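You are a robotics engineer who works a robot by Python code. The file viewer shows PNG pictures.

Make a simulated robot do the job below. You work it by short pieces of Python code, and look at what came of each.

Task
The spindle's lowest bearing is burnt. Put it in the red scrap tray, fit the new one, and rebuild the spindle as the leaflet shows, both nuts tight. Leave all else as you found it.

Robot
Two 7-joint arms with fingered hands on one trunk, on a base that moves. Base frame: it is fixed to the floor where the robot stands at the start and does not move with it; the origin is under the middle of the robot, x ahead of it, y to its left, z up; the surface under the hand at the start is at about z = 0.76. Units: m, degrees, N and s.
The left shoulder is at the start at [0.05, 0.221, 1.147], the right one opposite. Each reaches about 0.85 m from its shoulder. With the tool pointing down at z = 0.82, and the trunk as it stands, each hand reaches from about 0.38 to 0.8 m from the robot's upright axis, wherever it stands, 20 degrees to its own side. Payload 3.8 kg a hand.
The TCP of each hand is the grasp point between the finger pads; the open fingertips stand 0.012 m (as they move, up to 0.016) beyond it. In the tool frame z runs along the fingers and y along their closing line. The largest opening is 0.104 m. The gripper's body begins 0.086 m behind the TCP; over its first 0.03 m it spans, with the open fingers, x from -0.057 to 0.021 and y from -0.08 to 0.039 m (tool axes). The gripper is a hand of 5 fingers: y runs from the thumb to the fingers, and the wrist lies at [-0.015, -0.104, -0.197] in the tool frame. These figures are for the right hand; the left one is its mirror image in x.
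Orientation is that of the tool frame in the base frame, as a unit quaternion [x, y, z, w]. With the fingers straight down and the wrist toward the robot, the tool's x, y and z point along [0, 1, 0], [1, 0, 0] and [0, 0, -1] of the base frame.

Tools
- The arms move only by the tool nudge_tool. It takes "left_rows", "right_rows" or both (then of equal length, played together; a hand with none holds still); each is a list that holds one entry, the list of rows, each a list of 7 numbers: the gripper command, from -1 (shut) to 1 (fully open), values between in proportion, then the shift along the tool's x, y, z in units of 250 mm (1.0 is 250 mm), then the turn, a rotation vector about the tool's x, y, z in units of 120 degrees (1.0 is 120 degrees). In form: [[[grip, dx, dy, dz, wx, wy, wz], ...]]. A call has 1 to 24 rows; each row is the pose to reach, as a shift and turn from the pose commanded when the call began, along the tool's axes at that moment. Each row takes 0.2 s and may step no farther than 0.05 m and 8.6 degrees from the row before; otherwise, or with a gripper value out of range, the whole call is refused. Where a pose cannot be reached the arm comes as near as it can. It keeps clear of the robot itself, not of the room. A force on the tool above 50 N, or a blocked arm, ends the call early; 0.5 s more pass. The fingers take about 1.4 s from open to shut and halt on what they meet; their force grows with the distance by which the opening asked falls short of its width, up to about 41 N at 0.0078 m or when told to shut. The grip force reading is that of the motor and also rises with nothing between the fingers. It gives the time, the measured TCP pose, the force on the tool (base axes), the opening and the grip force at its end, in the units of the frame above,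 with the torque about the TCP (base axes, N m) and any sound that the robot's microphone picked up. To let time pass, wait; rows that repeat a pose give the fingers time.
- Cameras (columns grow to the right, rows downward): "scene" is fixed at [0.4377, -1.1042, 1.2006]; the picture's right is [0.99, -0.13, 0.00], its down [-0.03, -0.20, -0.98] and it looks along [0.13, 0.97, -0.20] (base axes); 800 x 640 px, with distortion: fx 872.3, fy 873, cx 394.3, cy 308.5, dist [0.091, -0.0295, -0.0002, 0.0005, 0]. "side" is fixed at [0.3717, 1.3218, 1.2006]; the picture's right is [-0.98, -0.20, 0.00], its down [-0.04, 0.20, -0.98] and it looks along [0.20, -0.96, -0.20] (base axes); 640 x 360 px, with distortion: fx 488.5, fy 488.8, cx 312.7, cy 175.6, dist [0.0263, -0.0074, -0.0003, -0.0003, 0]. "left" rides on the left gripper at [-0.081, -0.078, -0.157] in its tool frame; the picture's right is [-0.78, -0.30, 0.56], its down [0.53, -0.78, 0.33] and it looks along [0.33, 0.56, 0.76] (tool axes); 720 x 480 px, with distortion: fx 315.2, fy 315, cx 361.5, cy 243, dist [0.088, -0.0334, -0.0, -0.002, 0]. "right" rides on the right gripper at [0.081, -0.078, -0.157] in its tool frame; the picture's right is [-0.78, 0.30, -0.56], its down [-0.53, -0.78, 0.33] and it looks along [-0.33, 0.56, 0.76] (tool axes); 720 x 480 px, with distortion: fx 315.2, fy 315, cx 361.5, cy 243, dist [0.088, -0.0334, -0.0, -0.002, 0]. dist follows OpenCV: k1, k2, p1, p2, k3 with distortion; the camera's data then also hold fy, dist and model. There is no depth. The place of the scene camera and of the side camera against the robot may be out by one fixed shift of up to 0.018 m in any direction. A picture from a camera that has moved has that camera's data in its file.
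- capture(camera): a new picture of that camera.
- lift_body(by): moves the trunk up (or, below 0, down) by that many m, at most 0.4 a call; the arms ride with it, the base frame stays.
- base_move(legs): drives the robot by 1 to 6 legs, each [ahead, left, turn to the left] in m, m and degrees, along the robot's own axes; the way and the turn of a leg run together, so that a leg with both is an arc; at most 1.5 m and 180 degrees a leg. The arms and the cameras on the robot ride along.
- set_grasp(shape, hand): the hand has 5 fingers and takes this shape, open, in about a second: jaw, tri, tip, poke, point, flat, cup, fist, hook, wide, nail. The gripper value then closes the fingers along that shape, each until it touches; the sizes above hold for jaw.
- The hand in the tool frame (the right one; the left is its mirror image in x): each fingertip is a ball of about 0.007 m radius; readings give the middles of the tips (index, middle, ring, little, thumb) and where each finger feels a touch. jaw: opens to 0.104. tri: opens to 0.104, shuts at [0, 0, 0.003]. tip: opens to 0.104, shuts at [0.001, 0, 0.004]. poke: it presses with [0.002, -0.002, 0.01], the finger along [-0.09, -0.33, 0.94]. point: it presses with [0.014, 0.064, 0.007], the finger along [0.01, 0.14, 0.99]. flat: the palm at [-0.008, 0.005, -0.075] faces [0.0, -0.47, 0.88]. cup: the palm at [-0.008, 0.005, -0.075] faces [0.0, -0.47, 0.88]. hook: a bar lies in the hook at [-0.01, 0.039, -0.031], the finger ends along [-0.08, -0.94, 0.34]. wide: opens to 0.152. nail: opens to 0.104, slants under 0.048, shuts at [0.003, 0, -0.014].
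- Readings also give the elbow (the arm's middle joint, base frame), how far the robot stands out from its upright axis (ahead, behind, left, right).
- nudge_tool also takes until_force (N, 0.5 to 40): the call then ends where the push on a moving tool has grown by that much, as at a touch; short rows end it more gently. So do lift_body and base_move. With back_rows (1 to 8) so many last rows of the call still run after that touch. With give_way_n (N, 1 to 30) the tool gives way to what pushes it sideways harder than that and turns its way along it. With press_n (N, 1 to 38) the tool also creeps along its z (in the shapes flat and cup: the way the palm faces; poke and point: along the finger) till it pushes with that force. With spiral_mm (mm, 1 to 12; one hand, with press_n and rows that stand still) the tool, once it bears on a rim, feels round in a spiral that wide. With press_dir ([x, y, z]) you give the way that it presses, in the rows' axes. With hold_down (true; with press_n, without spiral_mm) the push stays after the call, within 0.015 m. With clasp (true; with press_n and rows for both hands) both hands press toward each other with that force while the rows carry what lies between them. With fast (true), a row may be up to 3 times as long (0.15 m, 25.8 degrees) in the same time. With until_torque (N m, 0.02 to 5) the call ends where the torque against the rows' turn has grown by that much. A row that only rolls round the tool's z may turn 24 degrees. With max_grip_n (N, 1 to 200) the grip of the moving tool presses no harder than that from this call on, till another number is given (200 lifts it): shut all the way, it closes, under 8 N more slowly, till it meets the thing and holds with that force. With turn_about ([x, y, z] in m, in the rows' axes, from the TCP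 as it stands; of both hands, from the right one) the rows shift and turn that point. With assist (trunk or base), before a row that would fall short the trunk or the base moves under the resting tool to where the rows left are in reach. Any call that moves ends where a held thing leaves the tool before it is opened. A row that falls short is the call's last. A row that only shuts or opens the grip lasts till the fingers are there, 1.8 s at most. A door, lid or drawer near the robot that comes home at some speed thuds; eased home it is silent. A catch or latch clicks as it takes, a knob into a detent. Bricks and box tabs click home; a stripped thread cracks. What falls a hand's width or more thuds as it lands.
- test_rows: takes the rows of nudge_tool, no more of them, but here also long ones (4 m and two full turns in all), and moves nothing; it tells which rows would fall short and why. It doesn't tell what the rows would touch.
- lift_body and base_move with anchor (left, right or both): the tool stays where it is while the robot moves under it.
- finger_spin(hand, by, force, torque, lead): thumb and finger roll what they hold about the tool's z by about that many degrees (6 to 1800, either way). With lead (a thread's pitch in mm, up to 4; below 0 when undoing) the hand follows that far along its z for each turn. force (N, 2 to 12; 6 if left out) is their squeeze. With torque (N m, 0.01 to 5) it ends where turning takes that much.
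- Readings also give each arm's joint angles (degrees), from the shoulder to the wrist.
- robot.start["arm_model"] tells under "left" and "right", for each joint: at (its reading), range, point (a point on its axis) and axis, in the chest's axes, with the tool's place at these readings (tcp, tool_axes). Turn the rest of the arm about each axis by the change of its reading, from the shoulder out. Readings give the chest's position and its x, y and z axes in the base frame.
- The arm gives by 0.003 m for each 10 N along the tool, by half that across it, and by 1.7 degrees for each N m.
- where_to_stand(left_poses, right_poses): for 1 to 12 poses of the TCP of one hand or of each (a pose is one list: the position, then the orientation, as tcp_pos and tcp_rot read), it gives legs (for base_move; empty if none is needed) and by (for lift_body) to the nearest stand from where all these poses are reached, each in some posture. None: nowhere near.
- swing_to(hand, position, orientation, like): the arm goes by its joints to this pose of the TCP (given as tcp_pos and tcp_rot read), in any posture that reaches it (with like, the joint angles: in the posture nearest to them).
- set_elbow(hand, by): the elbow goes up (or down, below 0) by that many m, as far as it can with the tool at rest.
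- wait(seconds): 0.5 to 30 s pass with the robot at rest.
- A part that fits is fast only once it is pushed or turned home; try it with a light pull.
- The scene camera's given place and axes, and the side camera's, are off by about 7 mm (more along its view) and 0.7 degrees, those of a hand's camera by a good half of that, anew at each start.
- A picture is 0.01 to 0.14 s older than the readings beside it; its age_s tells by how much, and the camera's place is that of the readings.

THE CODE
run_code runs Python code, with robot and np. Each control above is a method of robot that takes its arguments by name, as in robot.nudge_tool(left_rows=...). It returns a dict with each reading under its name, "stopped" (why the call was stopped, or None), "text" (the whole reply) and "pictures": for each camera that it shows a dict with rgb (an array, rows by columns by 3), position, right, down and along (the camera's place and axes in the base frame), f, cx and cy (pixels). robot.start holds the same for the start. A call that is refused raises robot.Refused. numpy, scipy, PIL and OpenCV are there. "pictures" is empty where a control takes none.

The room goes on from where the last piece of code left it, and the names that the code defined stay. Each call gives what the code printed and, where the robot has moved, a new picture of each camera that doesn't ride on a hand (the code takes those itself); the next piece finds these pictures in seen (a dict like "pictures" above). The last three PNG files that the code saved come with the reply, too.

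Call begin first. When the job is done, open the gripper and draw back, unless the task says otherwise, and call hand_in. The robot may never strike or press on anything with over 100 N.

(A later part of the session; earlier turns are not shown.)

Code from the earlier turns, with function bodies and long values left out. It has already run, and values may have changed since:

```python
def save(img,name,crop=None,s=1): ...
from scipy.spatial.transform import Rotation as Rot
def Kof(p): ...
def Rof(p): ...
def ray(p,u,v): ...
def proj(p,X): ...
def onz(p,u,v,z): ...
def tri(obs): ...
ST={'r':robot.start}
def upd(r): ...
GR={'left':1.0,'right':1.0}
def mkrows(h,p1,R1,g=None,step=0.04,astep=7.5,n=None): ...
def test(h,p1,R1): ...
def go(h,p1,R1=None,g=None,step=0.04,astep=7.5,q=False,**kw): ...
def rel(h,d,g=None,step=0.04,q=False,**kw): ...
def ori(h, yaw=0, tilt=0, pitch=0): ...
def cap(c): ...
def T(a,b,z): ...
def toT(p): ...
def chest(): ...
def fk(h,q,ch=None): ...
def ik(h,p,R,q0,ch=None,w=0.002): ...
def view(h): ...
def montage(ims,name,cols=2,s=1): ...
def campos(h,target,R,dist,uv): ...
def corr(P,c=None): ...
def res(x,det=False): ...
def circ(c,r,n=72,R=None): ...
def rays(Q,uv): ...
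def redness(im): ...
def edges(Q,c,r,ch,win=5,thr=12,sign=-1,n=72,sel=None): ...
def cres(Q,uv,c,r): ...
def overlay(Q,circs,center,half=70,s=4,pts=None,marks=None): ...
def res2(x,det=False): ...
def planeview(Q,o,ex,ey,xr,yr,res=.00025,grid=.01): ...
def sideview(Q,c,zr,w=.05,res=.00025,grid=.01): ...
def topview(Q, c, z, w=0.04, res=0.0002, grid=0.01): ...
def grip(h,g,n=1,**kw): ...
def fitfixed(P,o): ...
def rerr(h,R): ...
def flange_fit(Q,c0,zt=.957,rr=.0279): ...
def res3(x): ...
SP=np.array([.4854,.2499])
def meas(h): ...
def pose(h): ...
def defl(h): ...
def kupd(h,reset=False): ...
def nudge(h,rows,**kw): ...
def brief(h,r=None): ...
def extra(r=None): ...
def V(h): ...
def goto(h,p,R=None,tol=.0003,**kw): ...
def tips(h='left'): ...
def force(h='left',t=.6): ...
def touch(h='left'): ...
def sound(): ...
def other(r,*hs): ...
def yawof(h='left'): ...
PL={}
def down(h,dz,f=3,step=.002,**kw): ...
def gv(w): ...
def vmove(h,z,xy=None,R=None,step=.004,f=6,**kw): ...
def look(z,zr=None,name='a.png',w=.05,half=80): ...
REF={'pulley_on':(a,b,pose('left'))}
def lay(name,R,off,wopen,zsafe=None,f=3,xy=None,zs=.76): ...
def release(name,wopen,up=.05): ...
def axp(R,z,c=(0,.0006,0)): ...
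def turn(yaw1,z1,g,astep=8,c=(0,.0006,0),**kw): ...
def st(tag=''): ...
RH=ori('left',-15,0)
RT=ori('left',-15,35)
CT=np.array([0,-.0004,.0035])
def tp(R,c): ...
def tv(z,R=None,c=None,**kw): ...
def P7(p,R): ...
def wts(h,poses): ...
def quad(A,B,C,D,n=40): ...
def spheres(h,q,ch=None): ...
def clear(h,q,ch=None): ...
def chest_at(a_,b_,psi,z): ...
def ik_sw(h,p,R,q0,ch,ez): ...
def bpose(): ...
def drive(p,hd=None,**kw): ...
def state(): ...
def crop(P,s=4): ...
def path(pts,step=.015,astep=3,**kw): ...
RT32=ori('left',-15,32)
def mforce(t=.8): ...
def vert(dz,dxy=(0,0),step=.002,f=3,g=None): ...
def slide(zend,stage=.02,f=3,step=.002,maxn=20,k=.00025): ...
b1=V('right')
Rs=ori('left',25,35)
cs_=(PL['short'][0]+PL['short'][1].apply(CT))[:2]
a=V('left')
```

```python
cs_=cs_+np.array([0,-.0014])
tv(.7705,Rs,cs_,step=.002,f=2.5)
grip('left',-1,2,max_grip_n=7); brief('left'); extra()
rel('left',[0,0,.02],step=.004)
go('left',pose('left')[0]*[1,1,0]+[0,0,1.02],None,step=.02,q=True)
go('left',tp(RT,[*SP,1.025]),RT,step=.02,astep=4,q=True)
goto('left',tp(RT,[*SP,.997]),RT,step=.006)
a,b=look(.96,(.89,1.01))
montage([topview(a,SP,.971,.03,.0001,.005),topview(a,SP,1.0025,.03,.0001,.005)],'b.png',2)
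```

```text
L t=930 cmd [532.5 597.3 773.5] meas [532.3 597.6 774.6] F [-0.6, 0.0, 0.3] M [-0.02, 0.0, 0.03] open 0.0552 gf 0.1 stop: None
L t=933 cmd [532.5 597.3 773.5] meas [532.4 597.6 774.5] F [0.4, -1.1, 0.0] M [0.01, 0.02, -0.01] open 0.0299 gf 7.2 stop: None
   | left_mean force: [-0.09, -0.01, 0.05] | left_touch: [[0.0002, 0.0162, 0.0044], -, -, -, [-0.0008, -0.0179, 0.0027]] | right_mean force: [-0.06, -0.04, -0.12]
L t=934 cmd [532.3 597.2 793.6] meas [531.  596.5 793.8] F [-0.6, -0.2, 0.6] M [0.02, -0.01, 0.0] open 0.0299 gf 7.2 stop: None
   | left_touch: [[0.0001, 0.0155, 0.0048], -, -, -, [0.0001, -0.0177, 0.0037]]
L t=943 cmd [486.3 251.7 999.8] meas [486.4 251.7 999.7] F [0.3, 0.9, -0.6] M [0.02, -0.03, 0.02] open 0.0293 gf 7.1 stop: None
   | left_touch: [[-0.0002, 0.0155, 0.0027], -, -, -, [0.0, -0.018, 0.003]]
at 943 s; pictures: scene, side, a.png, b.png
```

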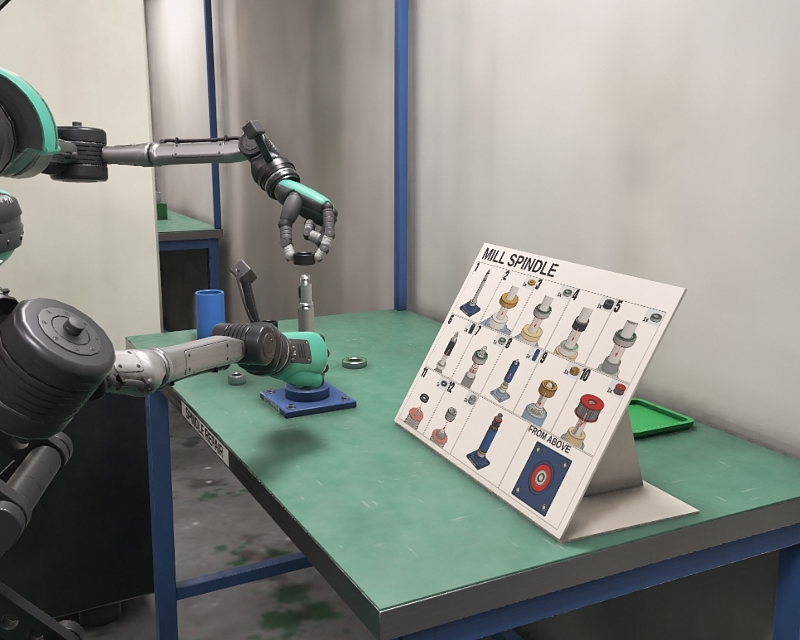

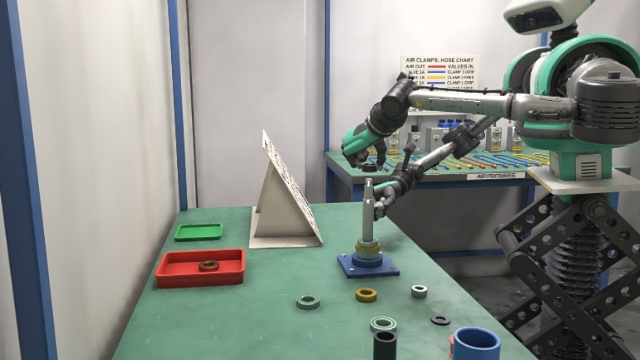

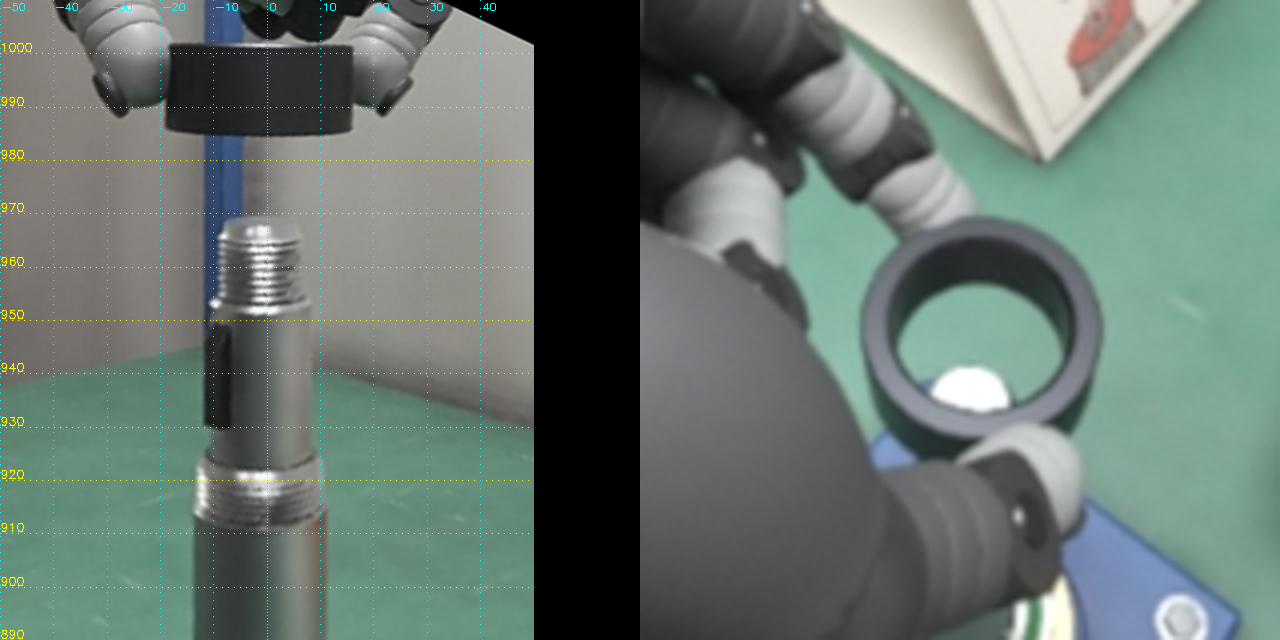

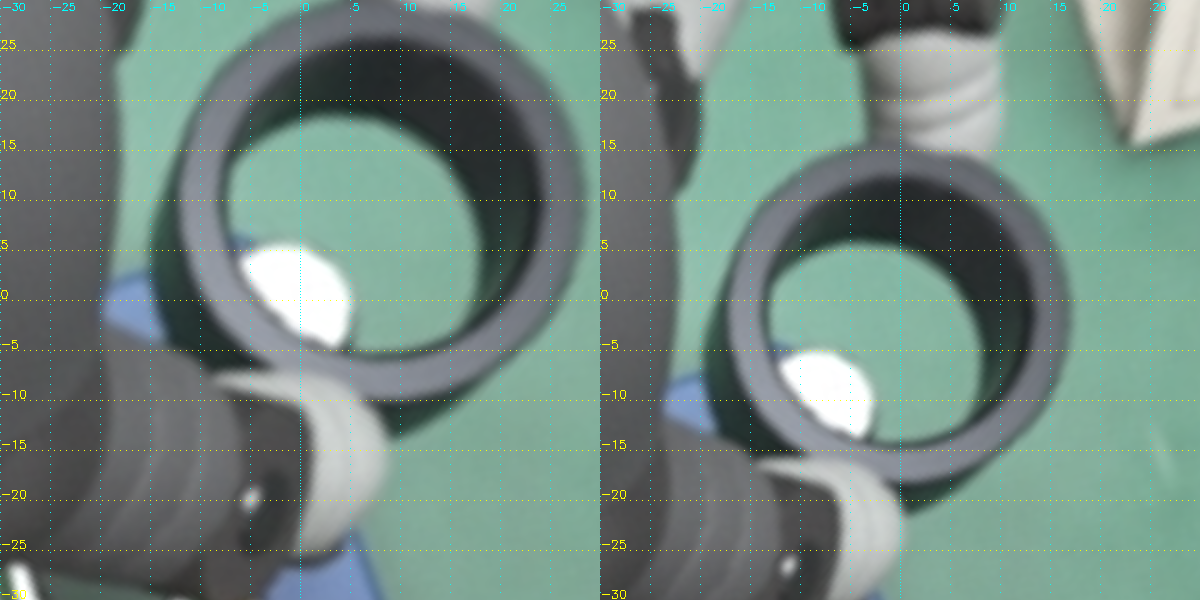

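```python
tv(.968,RT,step=.003,f=2.5); assert not ST['r']['stopped']
res_=slide(.846); print(res_); assert res_=='end'
vert(-.012,step=.001,f=5); brief('left'); print(sound())
assert ST['r']['stopped'] and abs(pose('left')[0][2]-.840)<.004
grip('left',gv(.056),2)
tv(.91,RT,step=.008,f=4); tv(1.0,RT,step=.008,f=4)
assert not ST['r']['stopped']
b1=V('right'); save(sideview(b1,SP,(.78,.90),.05,.0002),'b.png')
go('left',pose('left')[0]+[0,0,.02],None,q=True)
Rs=ori('left',20,35); cs_=(PL['b2'][0]+PL['b2'][1].apply(CT))[:2]
go('left',tp(Rs,[*cs_,1.0]),Rs,g=gv(.066),step=.025,astep=5,q=True)
goto('left',tp(Rs,[*cs_,.83]),Rs,step=.02)
goto('left',tp(Rs,[*cs_,.792]),Rs,step=.008)
a=V('left'); save(topview(a,cs_,.772,.03,.0001,.005),'c.png')
```

```text
L t=946 cmd [486.3 251.9 971.1] meas [486.4 252.3 972. ] F [0.7, 0.3, -0.5] M [-0.01, 0.0, 0.01] open 0.0289 gf 7.2 stop: None
   | left_touch: [[0.0001, 0.0159, 0.0036], -, -, -, [-0.0002, -0.0179, 0.0025]]
  z 971.1 F [ 0.04  0.1  -0.79] op 0.0289 left_touch: [[-0.0006, 0.0161, 0.0038], -, -, -, [-0.0001, -0.0177, 0.0032]]
  z 950.8 F [ 0.51  0.12 -0.35] op 0.0289 left_touch: [[0.0004, 0.0157, 0.0039], -, -, -, [-0.0001, -0.018, 0.0032]]
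  z 930.6 F [-0.04  0.21 -0.7 ] op 0.0279 left_touch: [[-0.0005, 0.0156, 0.004], -, -, -, [-0.0003, -0.0182, 0.0034]]
  z 910.7 F [ 0.77  1.16 -0.42] op 0.0275 left_touch: [[0.0016, 0.0172, 0.0044], -, -, -, [0.0006, -0.0166, 0.0029]]
  z 890.7 F [ 0.32 -0.34 -0.94] op 0.0252 left_touch: [[0.0008, 0.0154, 0.0043], -, -, -, [0.0002, -0.0184, 0.0029]]
  z 870.7 F [-0.14  0.33 -0.45] op 0.028 left_touch: [[-0.0003, 0.0157, 0.0041], -, -, -, [-0.0001, -0.0176, 0.0026]]
  z 850.7 F [ 0.58 -0.35 -0.46] op 0.0284 left_touch: [[-0.0004, 0.0163, 0.0038], -, -, -, [0.0006, -0.0185, 0.0032]]
  z 846.1 F [ 1.49 -0.55 -0.51] op 0.0286 left_touch: [[-0.0006, 0.0168, 0.004], -, -, -, [-0.0008, -0.0174, 0.0038]]
end
L t=971 cmd [488.2 251.9 842.7] meas [488.2 251.9 842.7] F [0.1, -1.1, 0.7] M [-0.02, -0.04, 0.0] open 0.0291 gf 7.2 stop: stopped in row 10 (left hand): the force on the tool changed by as much as was asked; the commanded pose now lies on the row's line, as far along as the tool got
[]
L t=976 cmd [485.6 251.9 912.5] meas [484.2 252.1 911.9] F [-0.1, -0.4, -1.0] M [-0.03, 0.01, -0.01] open 0.0566 gf 0.0 stop: None
L t=980 cmd [ 485.9  251.8 1001.7] meas [485.1 251.8 999.2] F [0.5, -0.3, 0.2] M [0.02, 0.0, 0.01] open 0.0566 gf 0.1 stop: None
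L t=986 cmd [580.6 464.7 832.8] meas [581.  465.1 832.5] F [0.5, 0.4, -0.3] M [-0.03, -0.01, -0.01] open 0.0659 gf 0.2 stop: None
L t=988 cmd [580.2 464.7 794.8] meas [579.2 465.1 794.7] F [-0.1, -0.4, 0.2] M [0.02, 0.02, 0.0] open 0.0659 gf 0.2 stop: None
at 988 s; pictures: scene, side, b.png, c.png
```

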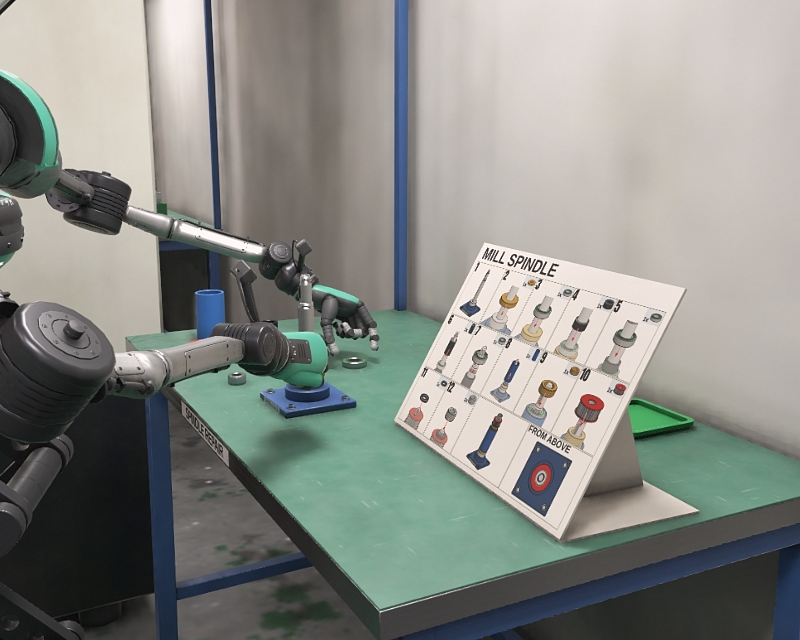

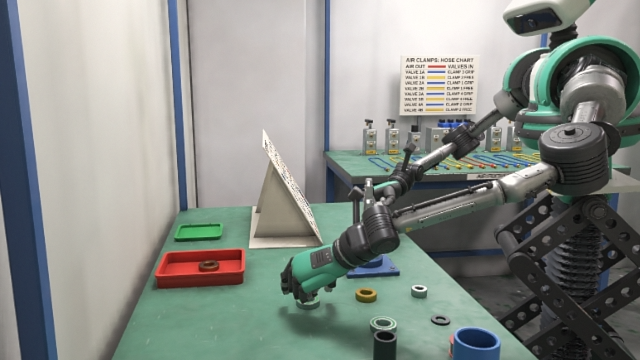

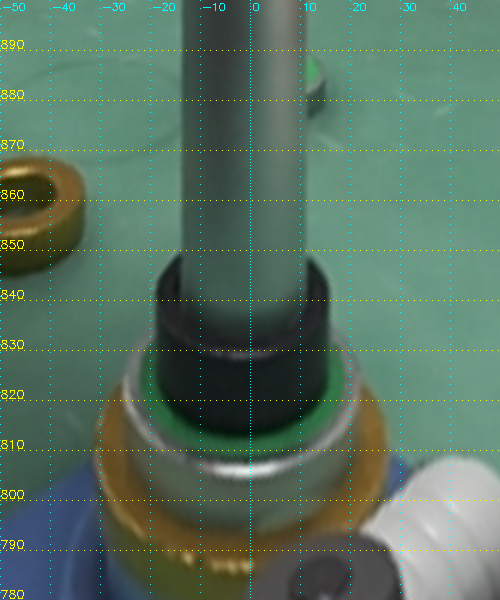

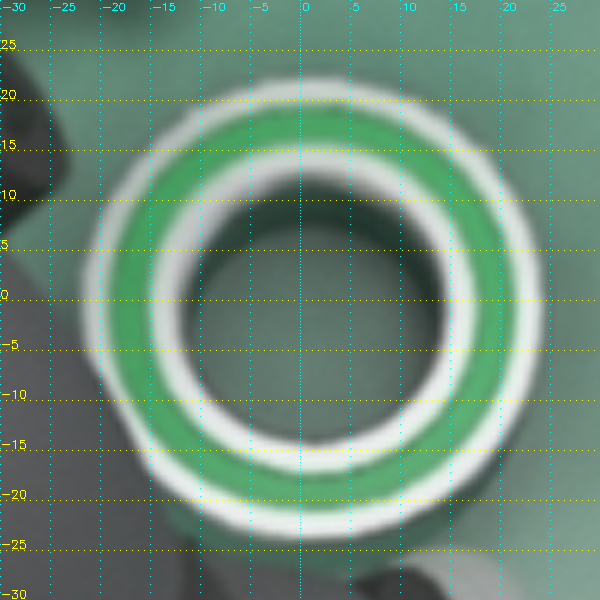

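```python
cs_=cs_+np.array([-.0005,-.0017])
goto('left',tp(Rs,[*cs_,.78]),Rs,step=.004)
tv(.769,Rs,cs_,step=.001,f=2.5)
if ST['r']['stopped']: vert(.0005,f=None)
grip('left',-1,2,max_grip_n=8); brief('left'); extra()
rel('left',[0,0,.02],step=.004)
go('left',pose('left')[0]*[1,1,0]+[0,0,1.02],None,step=.02,q=True)
go('left',tp(RT,[*SP,1.025]),RT,step=.02,astep=4,q=True)
goto('left',tp(RT,[*SP,.995]),RT,step=.006)
a,b=look(.96,(.89,1.01))
montage([topview(a,SP,.971,.03,.0001,.005),topview(a,SP,.998,.03,.0001,.005)],'b.png',2)
```

```text
L t=989 cmd [579.9 463.  782.8] meas [580.1 463.8 782.2] F [0.1, -0.3, -0.4] M [-0.02, -0.01, -0.02] open 0.0659 gf 0.1 stop: None
L t=992 cmd [579.8 463.  771.9] meas [579.4 463.6 772.4] F [0.5, 0.8, 2.2] M [-0.01, 0.06, -0.04] open 0.0665 gf 0.1 stop: None
   | left_touch: [-, -, -, -, [0.0049, -0.0456, 0.0111]]
L t=993 cmd [579.8 462.9 771.9] meas [579.1 462.2 772.6] F [-0.1, 0.6, 4.3] M [-0.02, 0.0, 0.01] open 0.0475 gf 0.1 stop: None
   | left_mean force: [-0.4, 0.22, 2.88] | left_touch: [[0.0037, 0.0295, 0.0103], -, -, -, [0.0044, -0.0368, 0.0118]] | right_mean force: [0.05, 0.06, -0.02]
L t=995 cmd [579.8 463.  791.7] meas [580.  463.9 790.7] F [-0.8, -0.4, -1.5] M [0.01, 0.0, 0.0] open 0.0393 gf 8.2 stop: None
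   | left_touch: [[0.0006, 0.0207, 0.0044], -, -, -, [-0.0007, -0.0253, 0.0035]]
L t=1003 cmd [486.4 251.9 997.8] meas [486.7 252.2 997.6] F [-0.4, -0.1, 0.0] M [-0.05, -0.01, -0.01] open 0.0399 gf 7.9 stop: None
   | left_touch: [[-0.0003, 0.0207, 0.0041], -, -, -, [-0.0002, -0.0254, 0.0035]]
at 1003 s; pictures: scene, side, a.png, b.png
```

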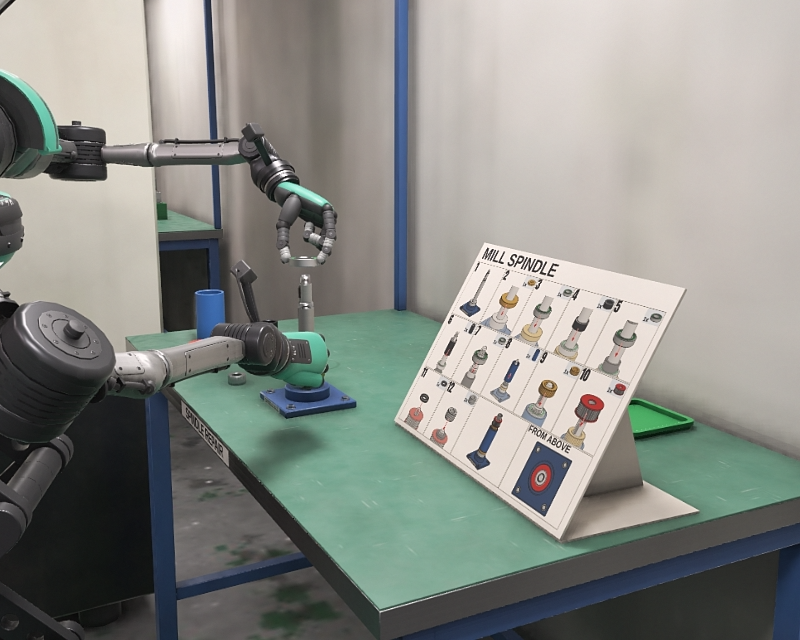

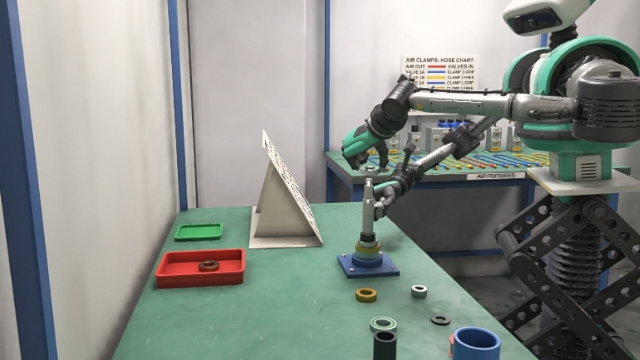

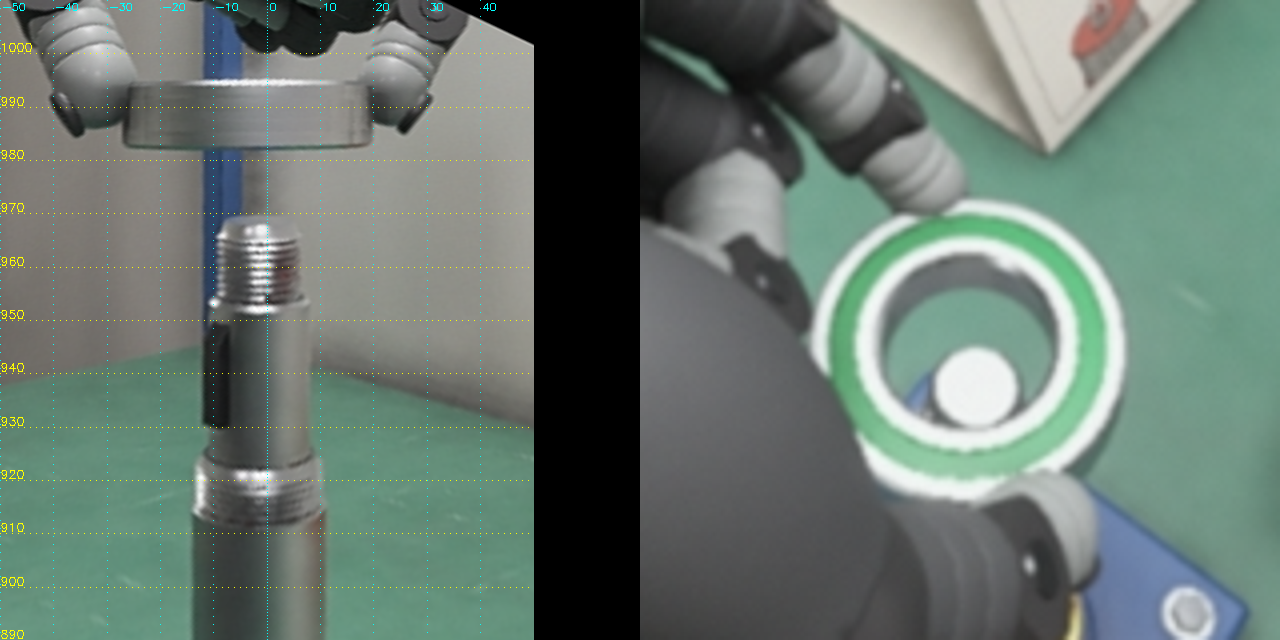

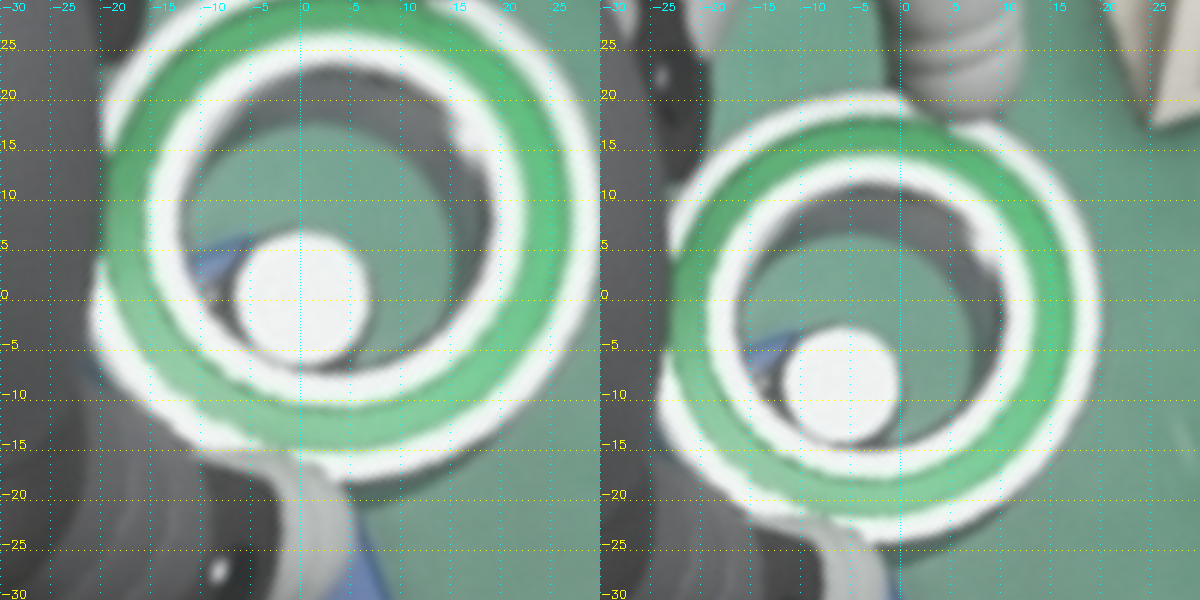

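```python
cc=SP+np.array([.0014,-.0022])
goto('left',tp(RT,[*cc,.99]),RT,step=.003)
tv(.968,RT,cc,step=.003,f=2.5); assert not ST['r']['stopped']
res_=slide(.862); print(res_); assert res_=='end'
vert(-.012,step=.001,f=5); brief('left'); print(sound())
a,b=look(.86,(.80,.92))
```

```text
L t=1004 cmd [487.6 249.8 992.9] meas [487.1 251.  992.8] F [-0.7, -0.5, -1.0] M [-0.03, -0.01, 0.01] open 0.039 gf 8.5 stop: None
   | left_touch: [[0.0001, 0.0204, 0.0045], -, -, -, [-0.0007, -0.0246, 0.0035]]
L t=1006 cmd [488.  249.7 970.7] meas [489.7 250.8 969.6] F [0.1, -0.2, -1.1] M [-0.02, 0.0, 0.06] open 0.0388 gf 7.4 stop: None
   | left_touch: [[-0.0006, 0.0197, 0.004], -, -, -, [0.0002, -0.0248, 0.003]]
  z 970.7 F [ 0.19 -0.12 -1.1 ] op 0.0388 left_touch: [[0.0005, 0.0193, 0.0037], -, -, -, [0.0, -0.0243, 0.0038]]
  z 950.8 F [ 0.09  0.01 -0.73] op 0.0388 left_touch: [[0.0, 0.02, 0.0048], -, -, -, [-0.0001, -0.0251, 0.003]]
  z 930.8 F [ 0.04 -0.04 -0.94] op 0.039 left_touch: [[-0.0007, 0.0198, 0.0038], -, -, -, [0.0002, -0.0251, 0.0029]]
  z 910.8 F [ 0.21  0.47 -0.87] op 0.039 left_touch: [[0.0006, 0.0198, 0.0044], -, -, -, [0.0002, -0.0251, 0.0033]]
  z 890.7 F [-0.04  0.1  -1.02] op 0.039 left_touch: [[-0.0005, 0.0199, 0.0042], -, -, -, [-0.0005, -0.0255, 0.004]]
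  z 870.6 F [ 0.25  0.65 -0.83] op 0.0396 left_touch: [[0.0003, 0.0192, 0.0038], -, -, -, [-0.0004, -0.0252, 0.003]]
  z 862.0 F [-0.18  0.66 -1.04] op 0.0383 left_touch: [[-0.0004, 0.0191, 0.0042], -, -, -, [0.0005, -0.0248, 0.0043]]
end
L t=1027 cmd [488.1 249.2 857.9] meas [488.1 249.2 857.9] F [-0.7, 0.3, 0.9] M [-0.01, 0.01, -0.04] open 0.0388 gf 8.0 stop: stopped in row 9 (left hand): the force on the tool changed by as much as was asked; the commanded pose now lies on the row's line, as far along as the tool got
[]
at 1027 s; pictures: scene, side, a.png
```

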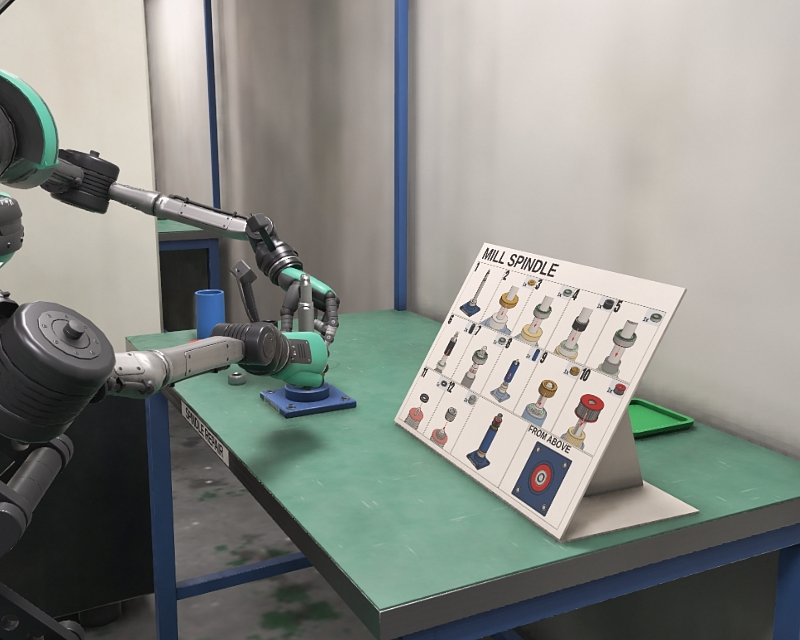

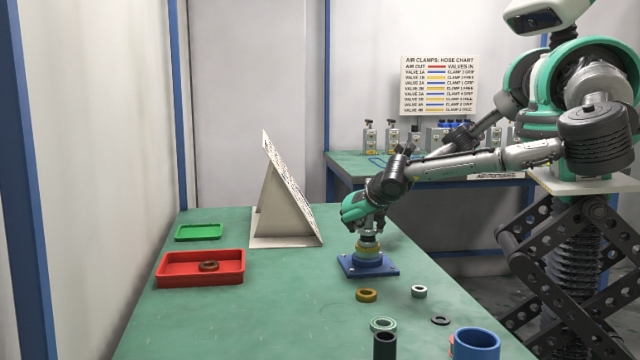

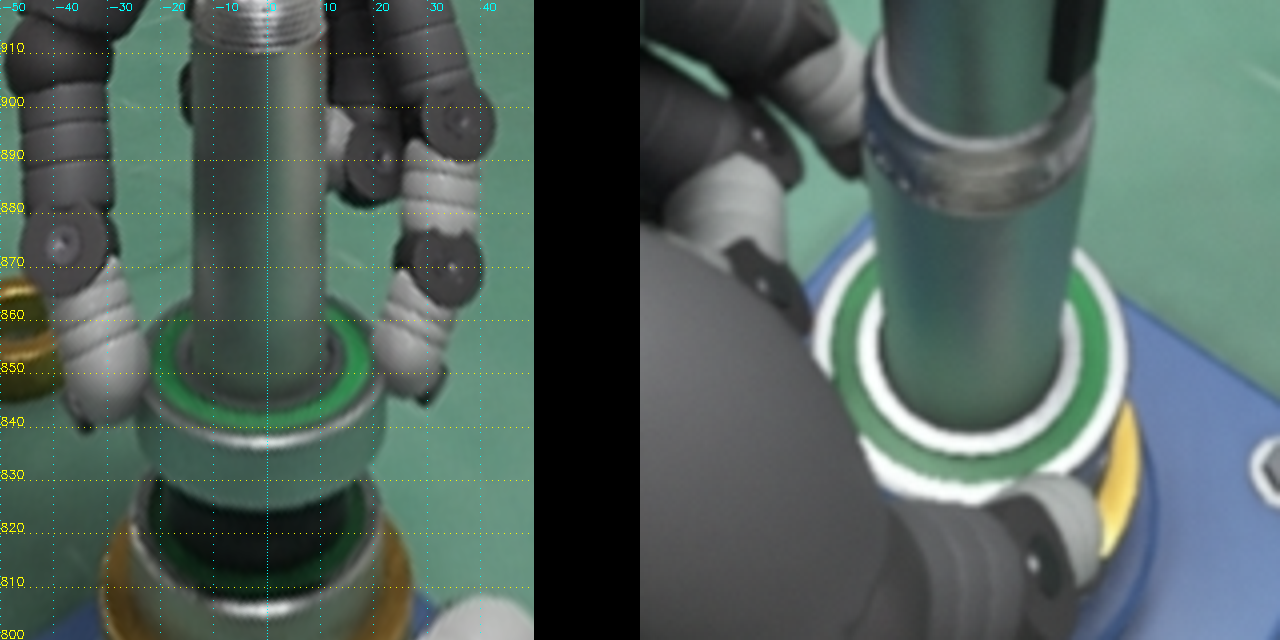

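```python
grip('left',gv(.066),2)
tv(.92,RT,step=.008,f=4); tv(1.0,RT,step=.008,f=4)
assert not ST['r']['stopped']
go('left',pose('left')[0]+[0,0,.025],None,q=True)
CV=np.array([0,.0006,0])
def vp(R,c,z): return np.array([*c,z])-R.apply(CV)*[1,1,0]
def hover(name,yaw,ztop,w,zh=.028,half=.03):
    R=ori('left',yaw,0); c=(PL[name][0]+PL[name][1].apply(CV))[:2]
    go('left',vp(R,c,max(pose('left')[0][2],1.0)),R,g=gv(w),step=.025,astep=5,q=True)
    goto('left',vp(R,c,ztop+.06),R,step=.025)
    goto('left',vp(R,c,ztop+zh),R,step=.008)
    a=V('left'); save(topview(a,c,ztop,half,half/300,.005),'c.png'); return R,c
go('left',[.45,.45,1.03],ori('left',5,10),step=.025,astep=5,q=True)
other(robot.set_grasp(shape='tri',hand='left')); GR['left']=1
Rs,cs_=hover('long',20,.81,.056)
```

```text
L t=1032 cmd [486.6 251.8 923. ] meas [487.  251.9 923.3] F [0.2, -0.1, -0.3] M [-0.01, 0.01, 0.0] open 0.0683 gf 0.1 stop: None
L t=1036 cmd [ 486.5  251.9 1002.9] meas [ 487.1  252.3 1002.9] F [0.4, 0.4, -0.2] M [0.0, 0.02, 0.01] open 0.0683 gf 0.1 stop: None
   (filter reset, off by [ 3.1  1.1 -2.3] 0.2 )
   (filter reset, off by [-2.7  0.1  3.4] 0.4 )
L t=1045 cmd [422.1 639.8 870. ] meas [421.  640.2 869.4] F [-0.2, 0.4, -0.2] M [0.02, -0.01, 0.01] open 0.0554 gf 0.0 stop: None
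L t=1047 cmd [422.1 639.8 838. ] meas [422.2 640.6 836.5] F [-0.4, 0.8, -0.3] M [-0.03, -0.04, -0.03] open 0.0554 gf 0.1 stop: None
at 1047 s; pictures: scene, side, c.png
```

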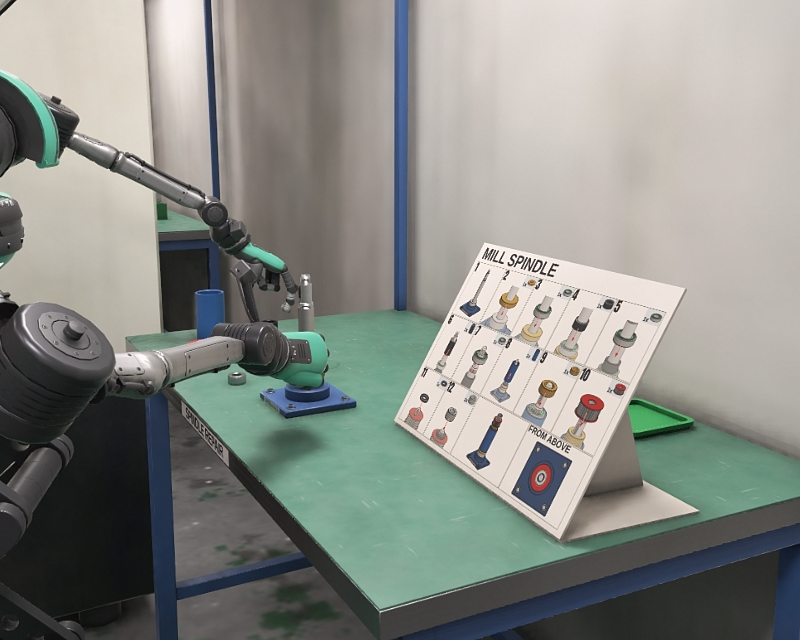

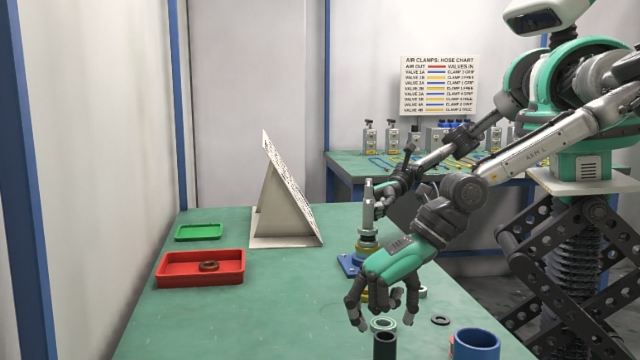

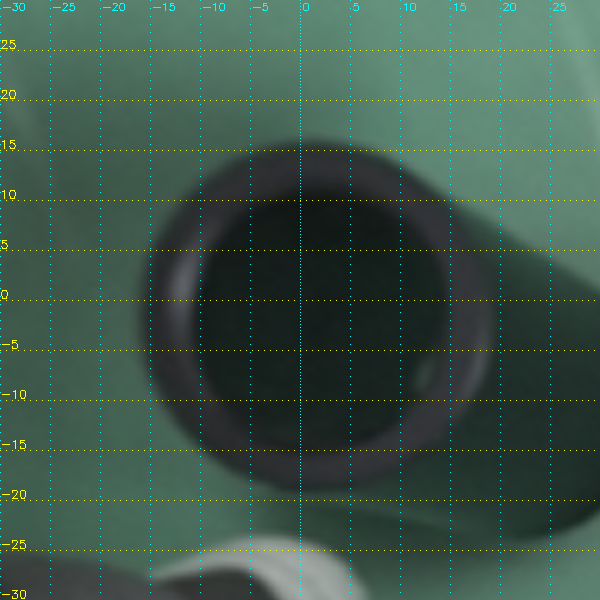

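```python
def pick(R,c,z,f):
    p=vp(R,c,z); goto('left',p+[0,0,.018],R,step=.004)
    vmove('left',z,p[:2],R,step=.0015,f=2.5)
    if ST['r']['stopped']: vert(.0008,f=None)
    grip('left',-1,3,max_grip_n=f); brief('left'); extra()
    rel('left',[0,0,.015],step=.003)
def over(R,zsafe,z):
    go('left',pose('left')[0]*[1,1,0]+[0,0,zsafe],None,step=.02,q=True)
    go('left',axp(R,zsafe),R,step=.02,astep=4,q=True)
    goto('left',axp(R,z),R,step=.005)
cs_=cs_+np.array([-.0013,-.0012])
pick(Rs,cs_,.8085,8)
over(RH,1.055,1.03)
a,b=look(.96,(.89,1.02))
montage([crop(a),crop(REF['long_up'][0])],'b.png',2)
```

```text
L t=1048 cmd [420.8 638.7 826.3] meas [420.8 639.  825.4] F [0.4, 0.2, 0.3] M [0.02, 0.01, -0.01] open 0.0554 gf 0.1 stop: None
L t=1050 cmd [420.9 638.5 808.6] meas [421.3 638.2 809.3] F [0.0, -0.9, 0.8] M [0.02, -0.01, -0.03] open 0.0554 gf 0.1 stop: None
L t=1053 cmd [420.9 638.5 808.6] meas [421.2 638.4 809.6] F [0.5, 0.3, -0.8] M [-0.01, -0.04, 0.01] open 0.0275 gf 7.9 stop: None
   | left_mean force: [-0.02, -0.01, -0.06] | left_touch: [[-0.0057, 0.0164, 0.0041], [0.0068, 0.0151, 0.0041], -, -, [-0.0006, -0.0177, 0.0032]] | right_mean force: [0.12, -0.06, -0.01]
L t=1054 cmd [420.9 638.7 823.4] meas [420.9 639.5 821.9] F [1.4, -0.1, -0.8] M [-0.03, 0.02, -0.02] open 0.0271 gf 7.5 stop: None
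   | left_touch: [[-0.0054, 0.0166, 0.0033], [0.0063, 0.0151, 0.0039], -, -, [-0.001, -0.0178, 0.003]]
L t=1064 cmd [ 484.6  250.  1030. ] meas [ 483.8  250.  1029.8] F [-0.5, 0.0, -1.4] M [0.02, 0.0, 0.0] open 0.0279 gf 7.8 stop: None
   | left_touch: [[-0.0064, 0.0164, 0.0043], [0.0063, 0.0146, 0.0037], -, -, [0.0, -0.0179, 0.0025]]
at 1065 s; pictures: scene, side, a.png, b.png
```

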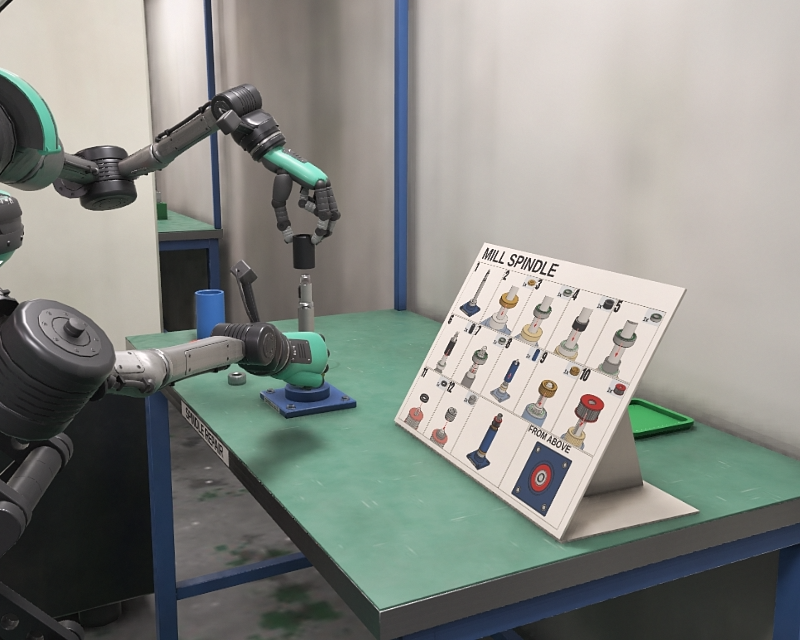

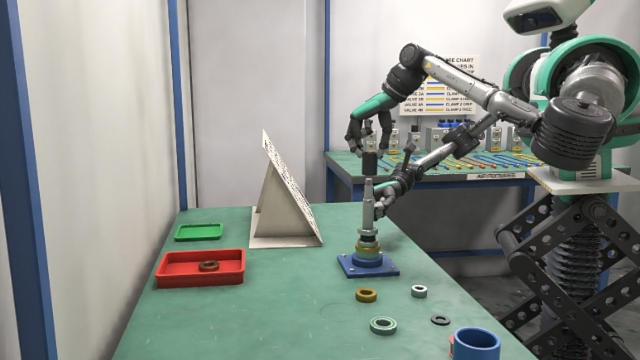

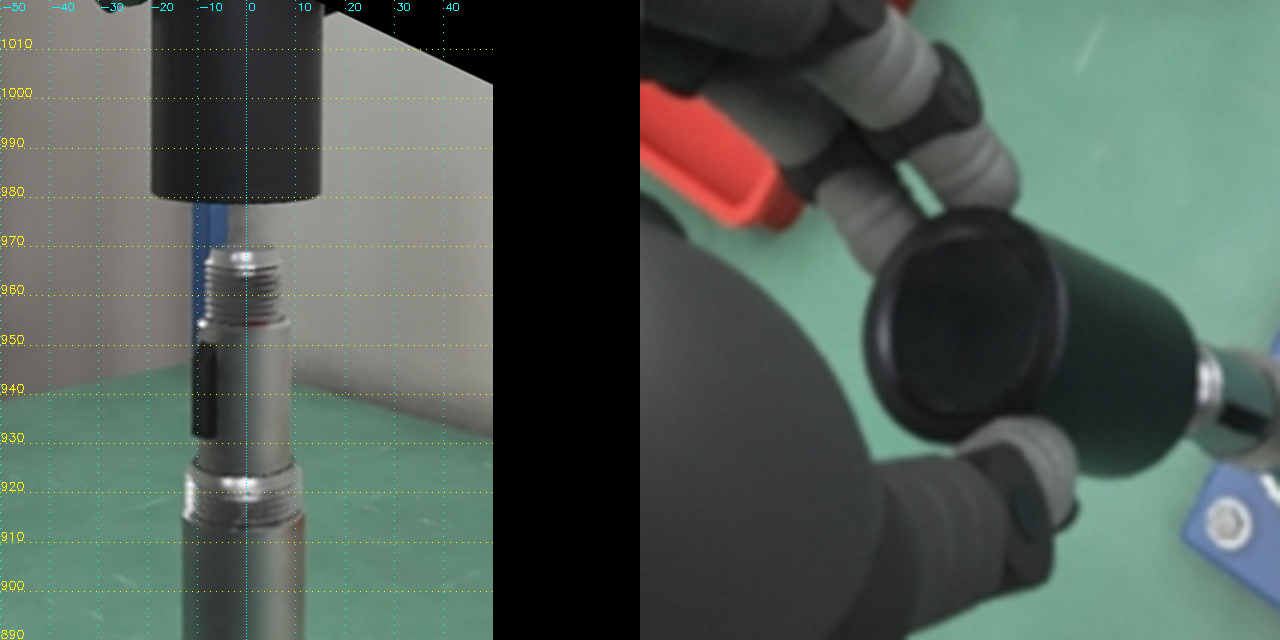

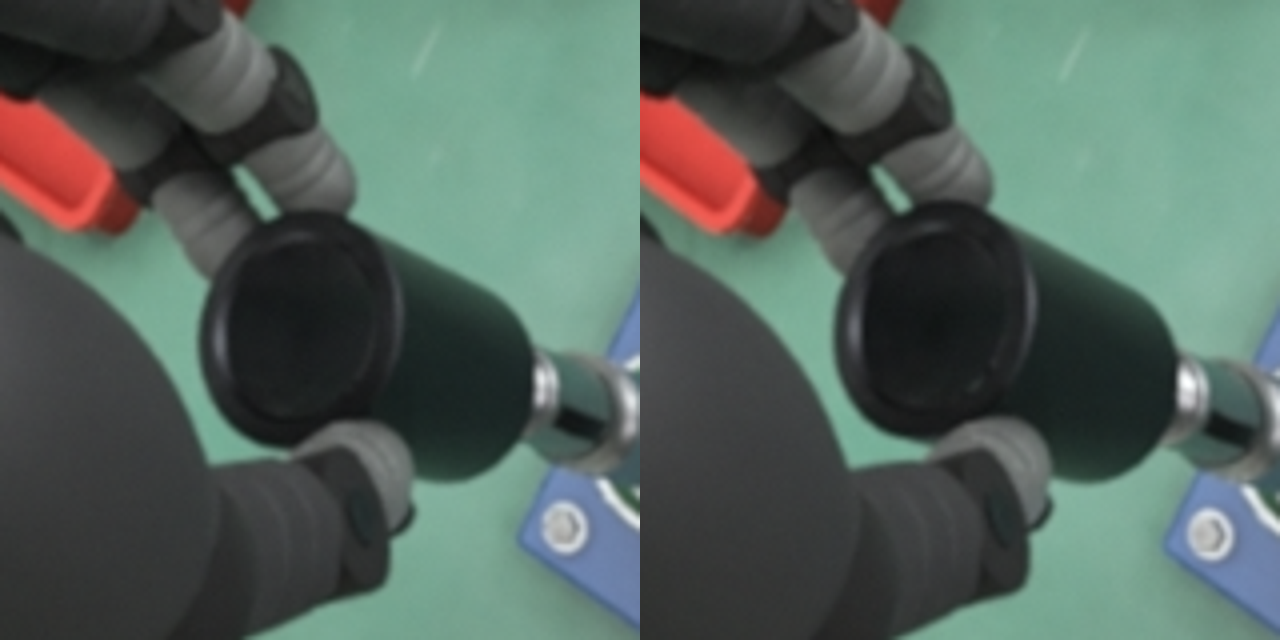

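```python
EX=np.array([.93,-.36])
c=axp(RH,0)[:2]+EX*.0012
goto('left',[*c,1.025],RH,step=.003)
vmove('left',1.005,c,RH,step=.002,f=2.5); assert not ST['r']['stopped']
res_=slide(.911); print(res_); assert res_=='end'
vert(-.011,step=.001,f=5); brief('left'); print(sound())
a,b=look(.92,(.83,.99))
```

```text
L t=1065 cmd [ 486.   249.9 1025.1] meas [ 486.5  250.9 1025.3] F [0.0, 1.2, -1.1] M [-0.03, 0.02, -0.02] open 0.0278 gf 8.2 stop: None
   | left_touch: [[-0.0061, 0.0161, 0.0039], [0.0061, 0.0152, 0.0039], -, -, [-0.0003, -0.0164, 0.0027]]
L t=1068 cmd [ 485.8  249.6 1004.9] meas [ 485.3  249.5 1004.7] F [0.1, 0.1, -1.2] M [-0.02, 0.0, 0.0] open 0.026 gf 8.1 stop: None
   | left_touch: [[-0.0058, 0.0168, 0.0045], [0.0058, 0.0146, 0.0042], -, -, [0.0001, -0.017, 0.0028]]
  z 1004.9 F [-0.01 -0.24 -1.3 ] op 0.026 left_touch: [[-0.0062, 0.0156, 0.0039], [0.0055, 0.0147, 0.0039], -, -, [-0.0012, -0.017, 0.0033]]
  z 984.9 F [-0.04 -0.16 -1.68] op 0.0267 left_touch: [[-0.006, 0.0162, 0.0044], [0.0074, 0.0151, 0.0036], -, -, [-0.0004, -0.0171, 0.0028]]
  z 965.0 F [-1.17 -0.63 -1.37] op 0.0266 left_touch: [[-0.0056, 0.0161, 0.0039], [0.0069, 0.0151, 0.0039], -, -, [-0.0009, -0.0166, 0.0031]]
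  z 944.9 F [-0.12 -0.06 -1.42] op 0.0267 left_touch: [[-0.0055, 0.0158, 0.0039], [0.0062, 0.0145, 0.0037], -, -, [0.0005, -0.0189, 0.0032]]
  z 925.1 F [-0.54  0.88 -1.35] op 0.0256 left_touch: [[-0.0059, 0.016, 0.0036], [0.0054, 0.0148, 0.0035], -, -, [-0.0011, -0.0182, 0.0042]]
  z 910.9 F [ 0.27 -0.75 -1.34] op 0.0263 left_touch: [[-0.0058, 0.0163, 0.0034], [0.0072, 0.016, 0.0043], -, -, [0.0005, -0.0183, 0.003]]
end
L t=1088 cmd [486.1 249.6 905. ] meas [486.1 249.6 905. ] F [-0.8, 0.1, -0.4] M [0.0, 0.03, 0.01] open 0.0263 gf 8.1 stop: stopped in row 9 (left hand): the force on the tool changed by as much as was asked; the commanded pose now lies on the row's line, as far along as the tool got
[]
at 1088 s; pictures: scene, side, a.png
```

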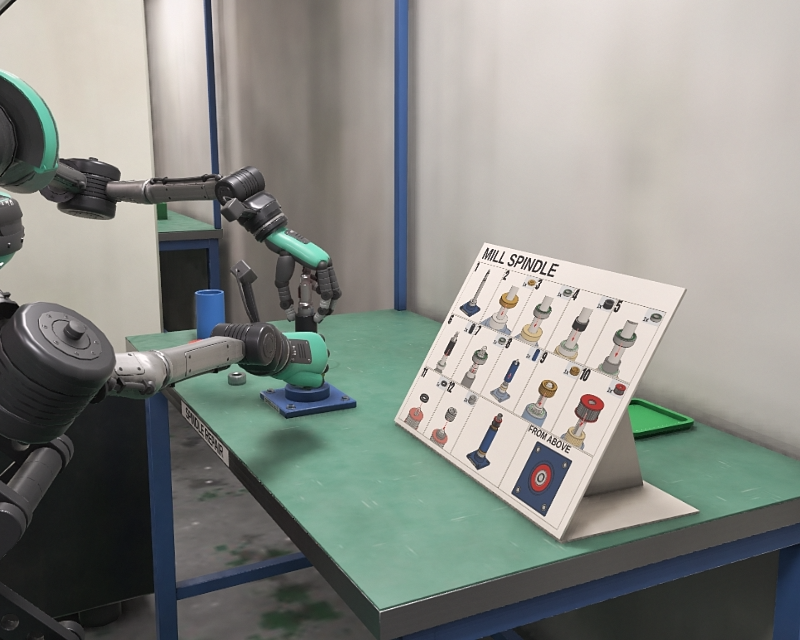

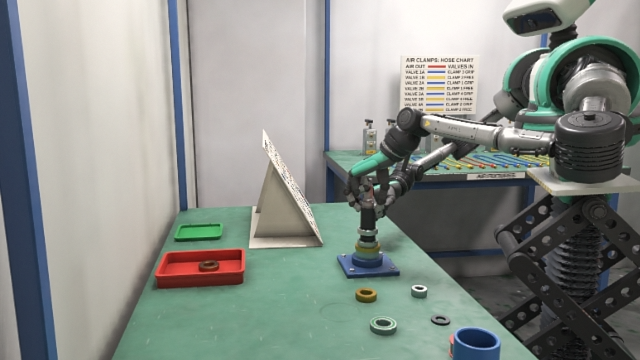

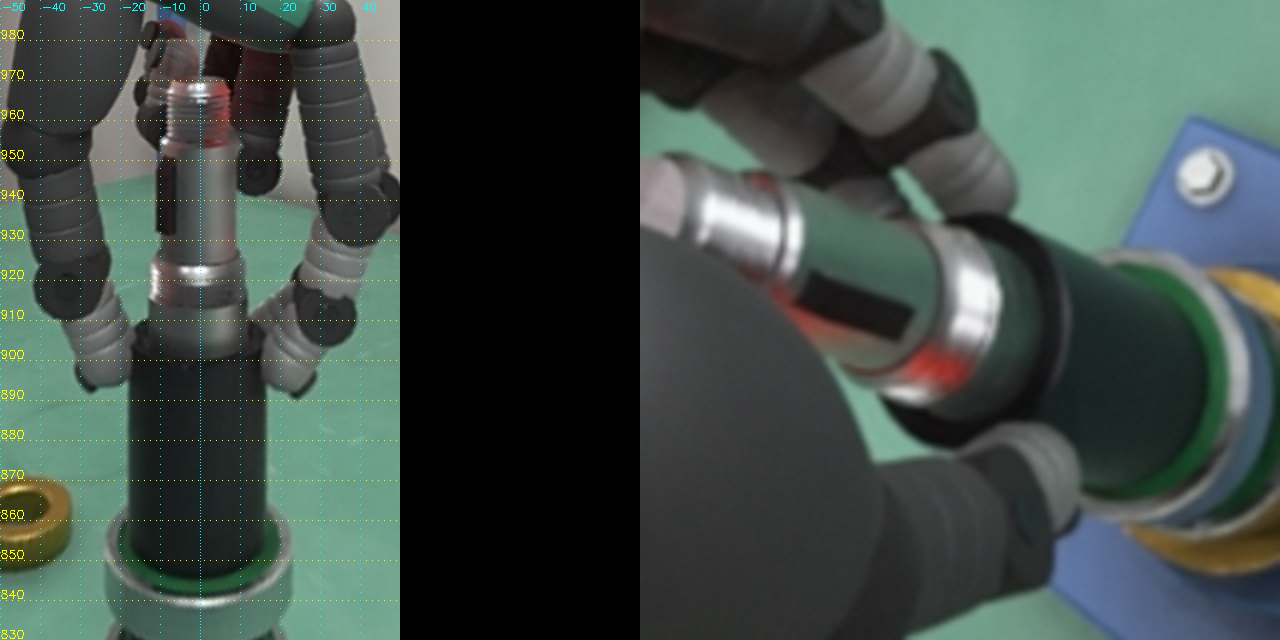

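```python
def leave(w,R=None):
    grip('left',gv(w),2); R=pose('left')[1] if R is None else R
    vmove('left',1.005,axp(R,0)[:2],R,step=.008,f=4); assert not ST['r']['stopped']
    go('left',pose('left')[0]+[0,0,.015],None,q=True)
leave(.056,RH)
Rs,cs_=hover('b3',15,.772,.066)
```

```text
L t=1094 cmd [ 485.5  249.8 1006.3] meas [ 486.1  249.6 1007.4] F [-0.1, 0.3, 0.6] M [0.01, -0.01, 0.03] open 0.0567 gf 0.0 stop: None
   (filter reset, off by [-1.2 -1.4  4.1] 0.3 )
L t=1101 cmd [430.2 526.9 831.6] meas [429.7 526.6 830.7] F [0.1, 0.3, 0.1] M [-0.03, -0.02, -0.05] open 0.0684 gf 0.2 stop: None
L t=1103 cmd [430.6 527.1 799.7] meas [431.8 527.6 798.1] F [0.3, 0.5, -1.3] M [-0.02, 0.03, 0.03] open 0.0684 gf 0.0 stop: None
at 1103 s; pictures: scene, side, c.png
```

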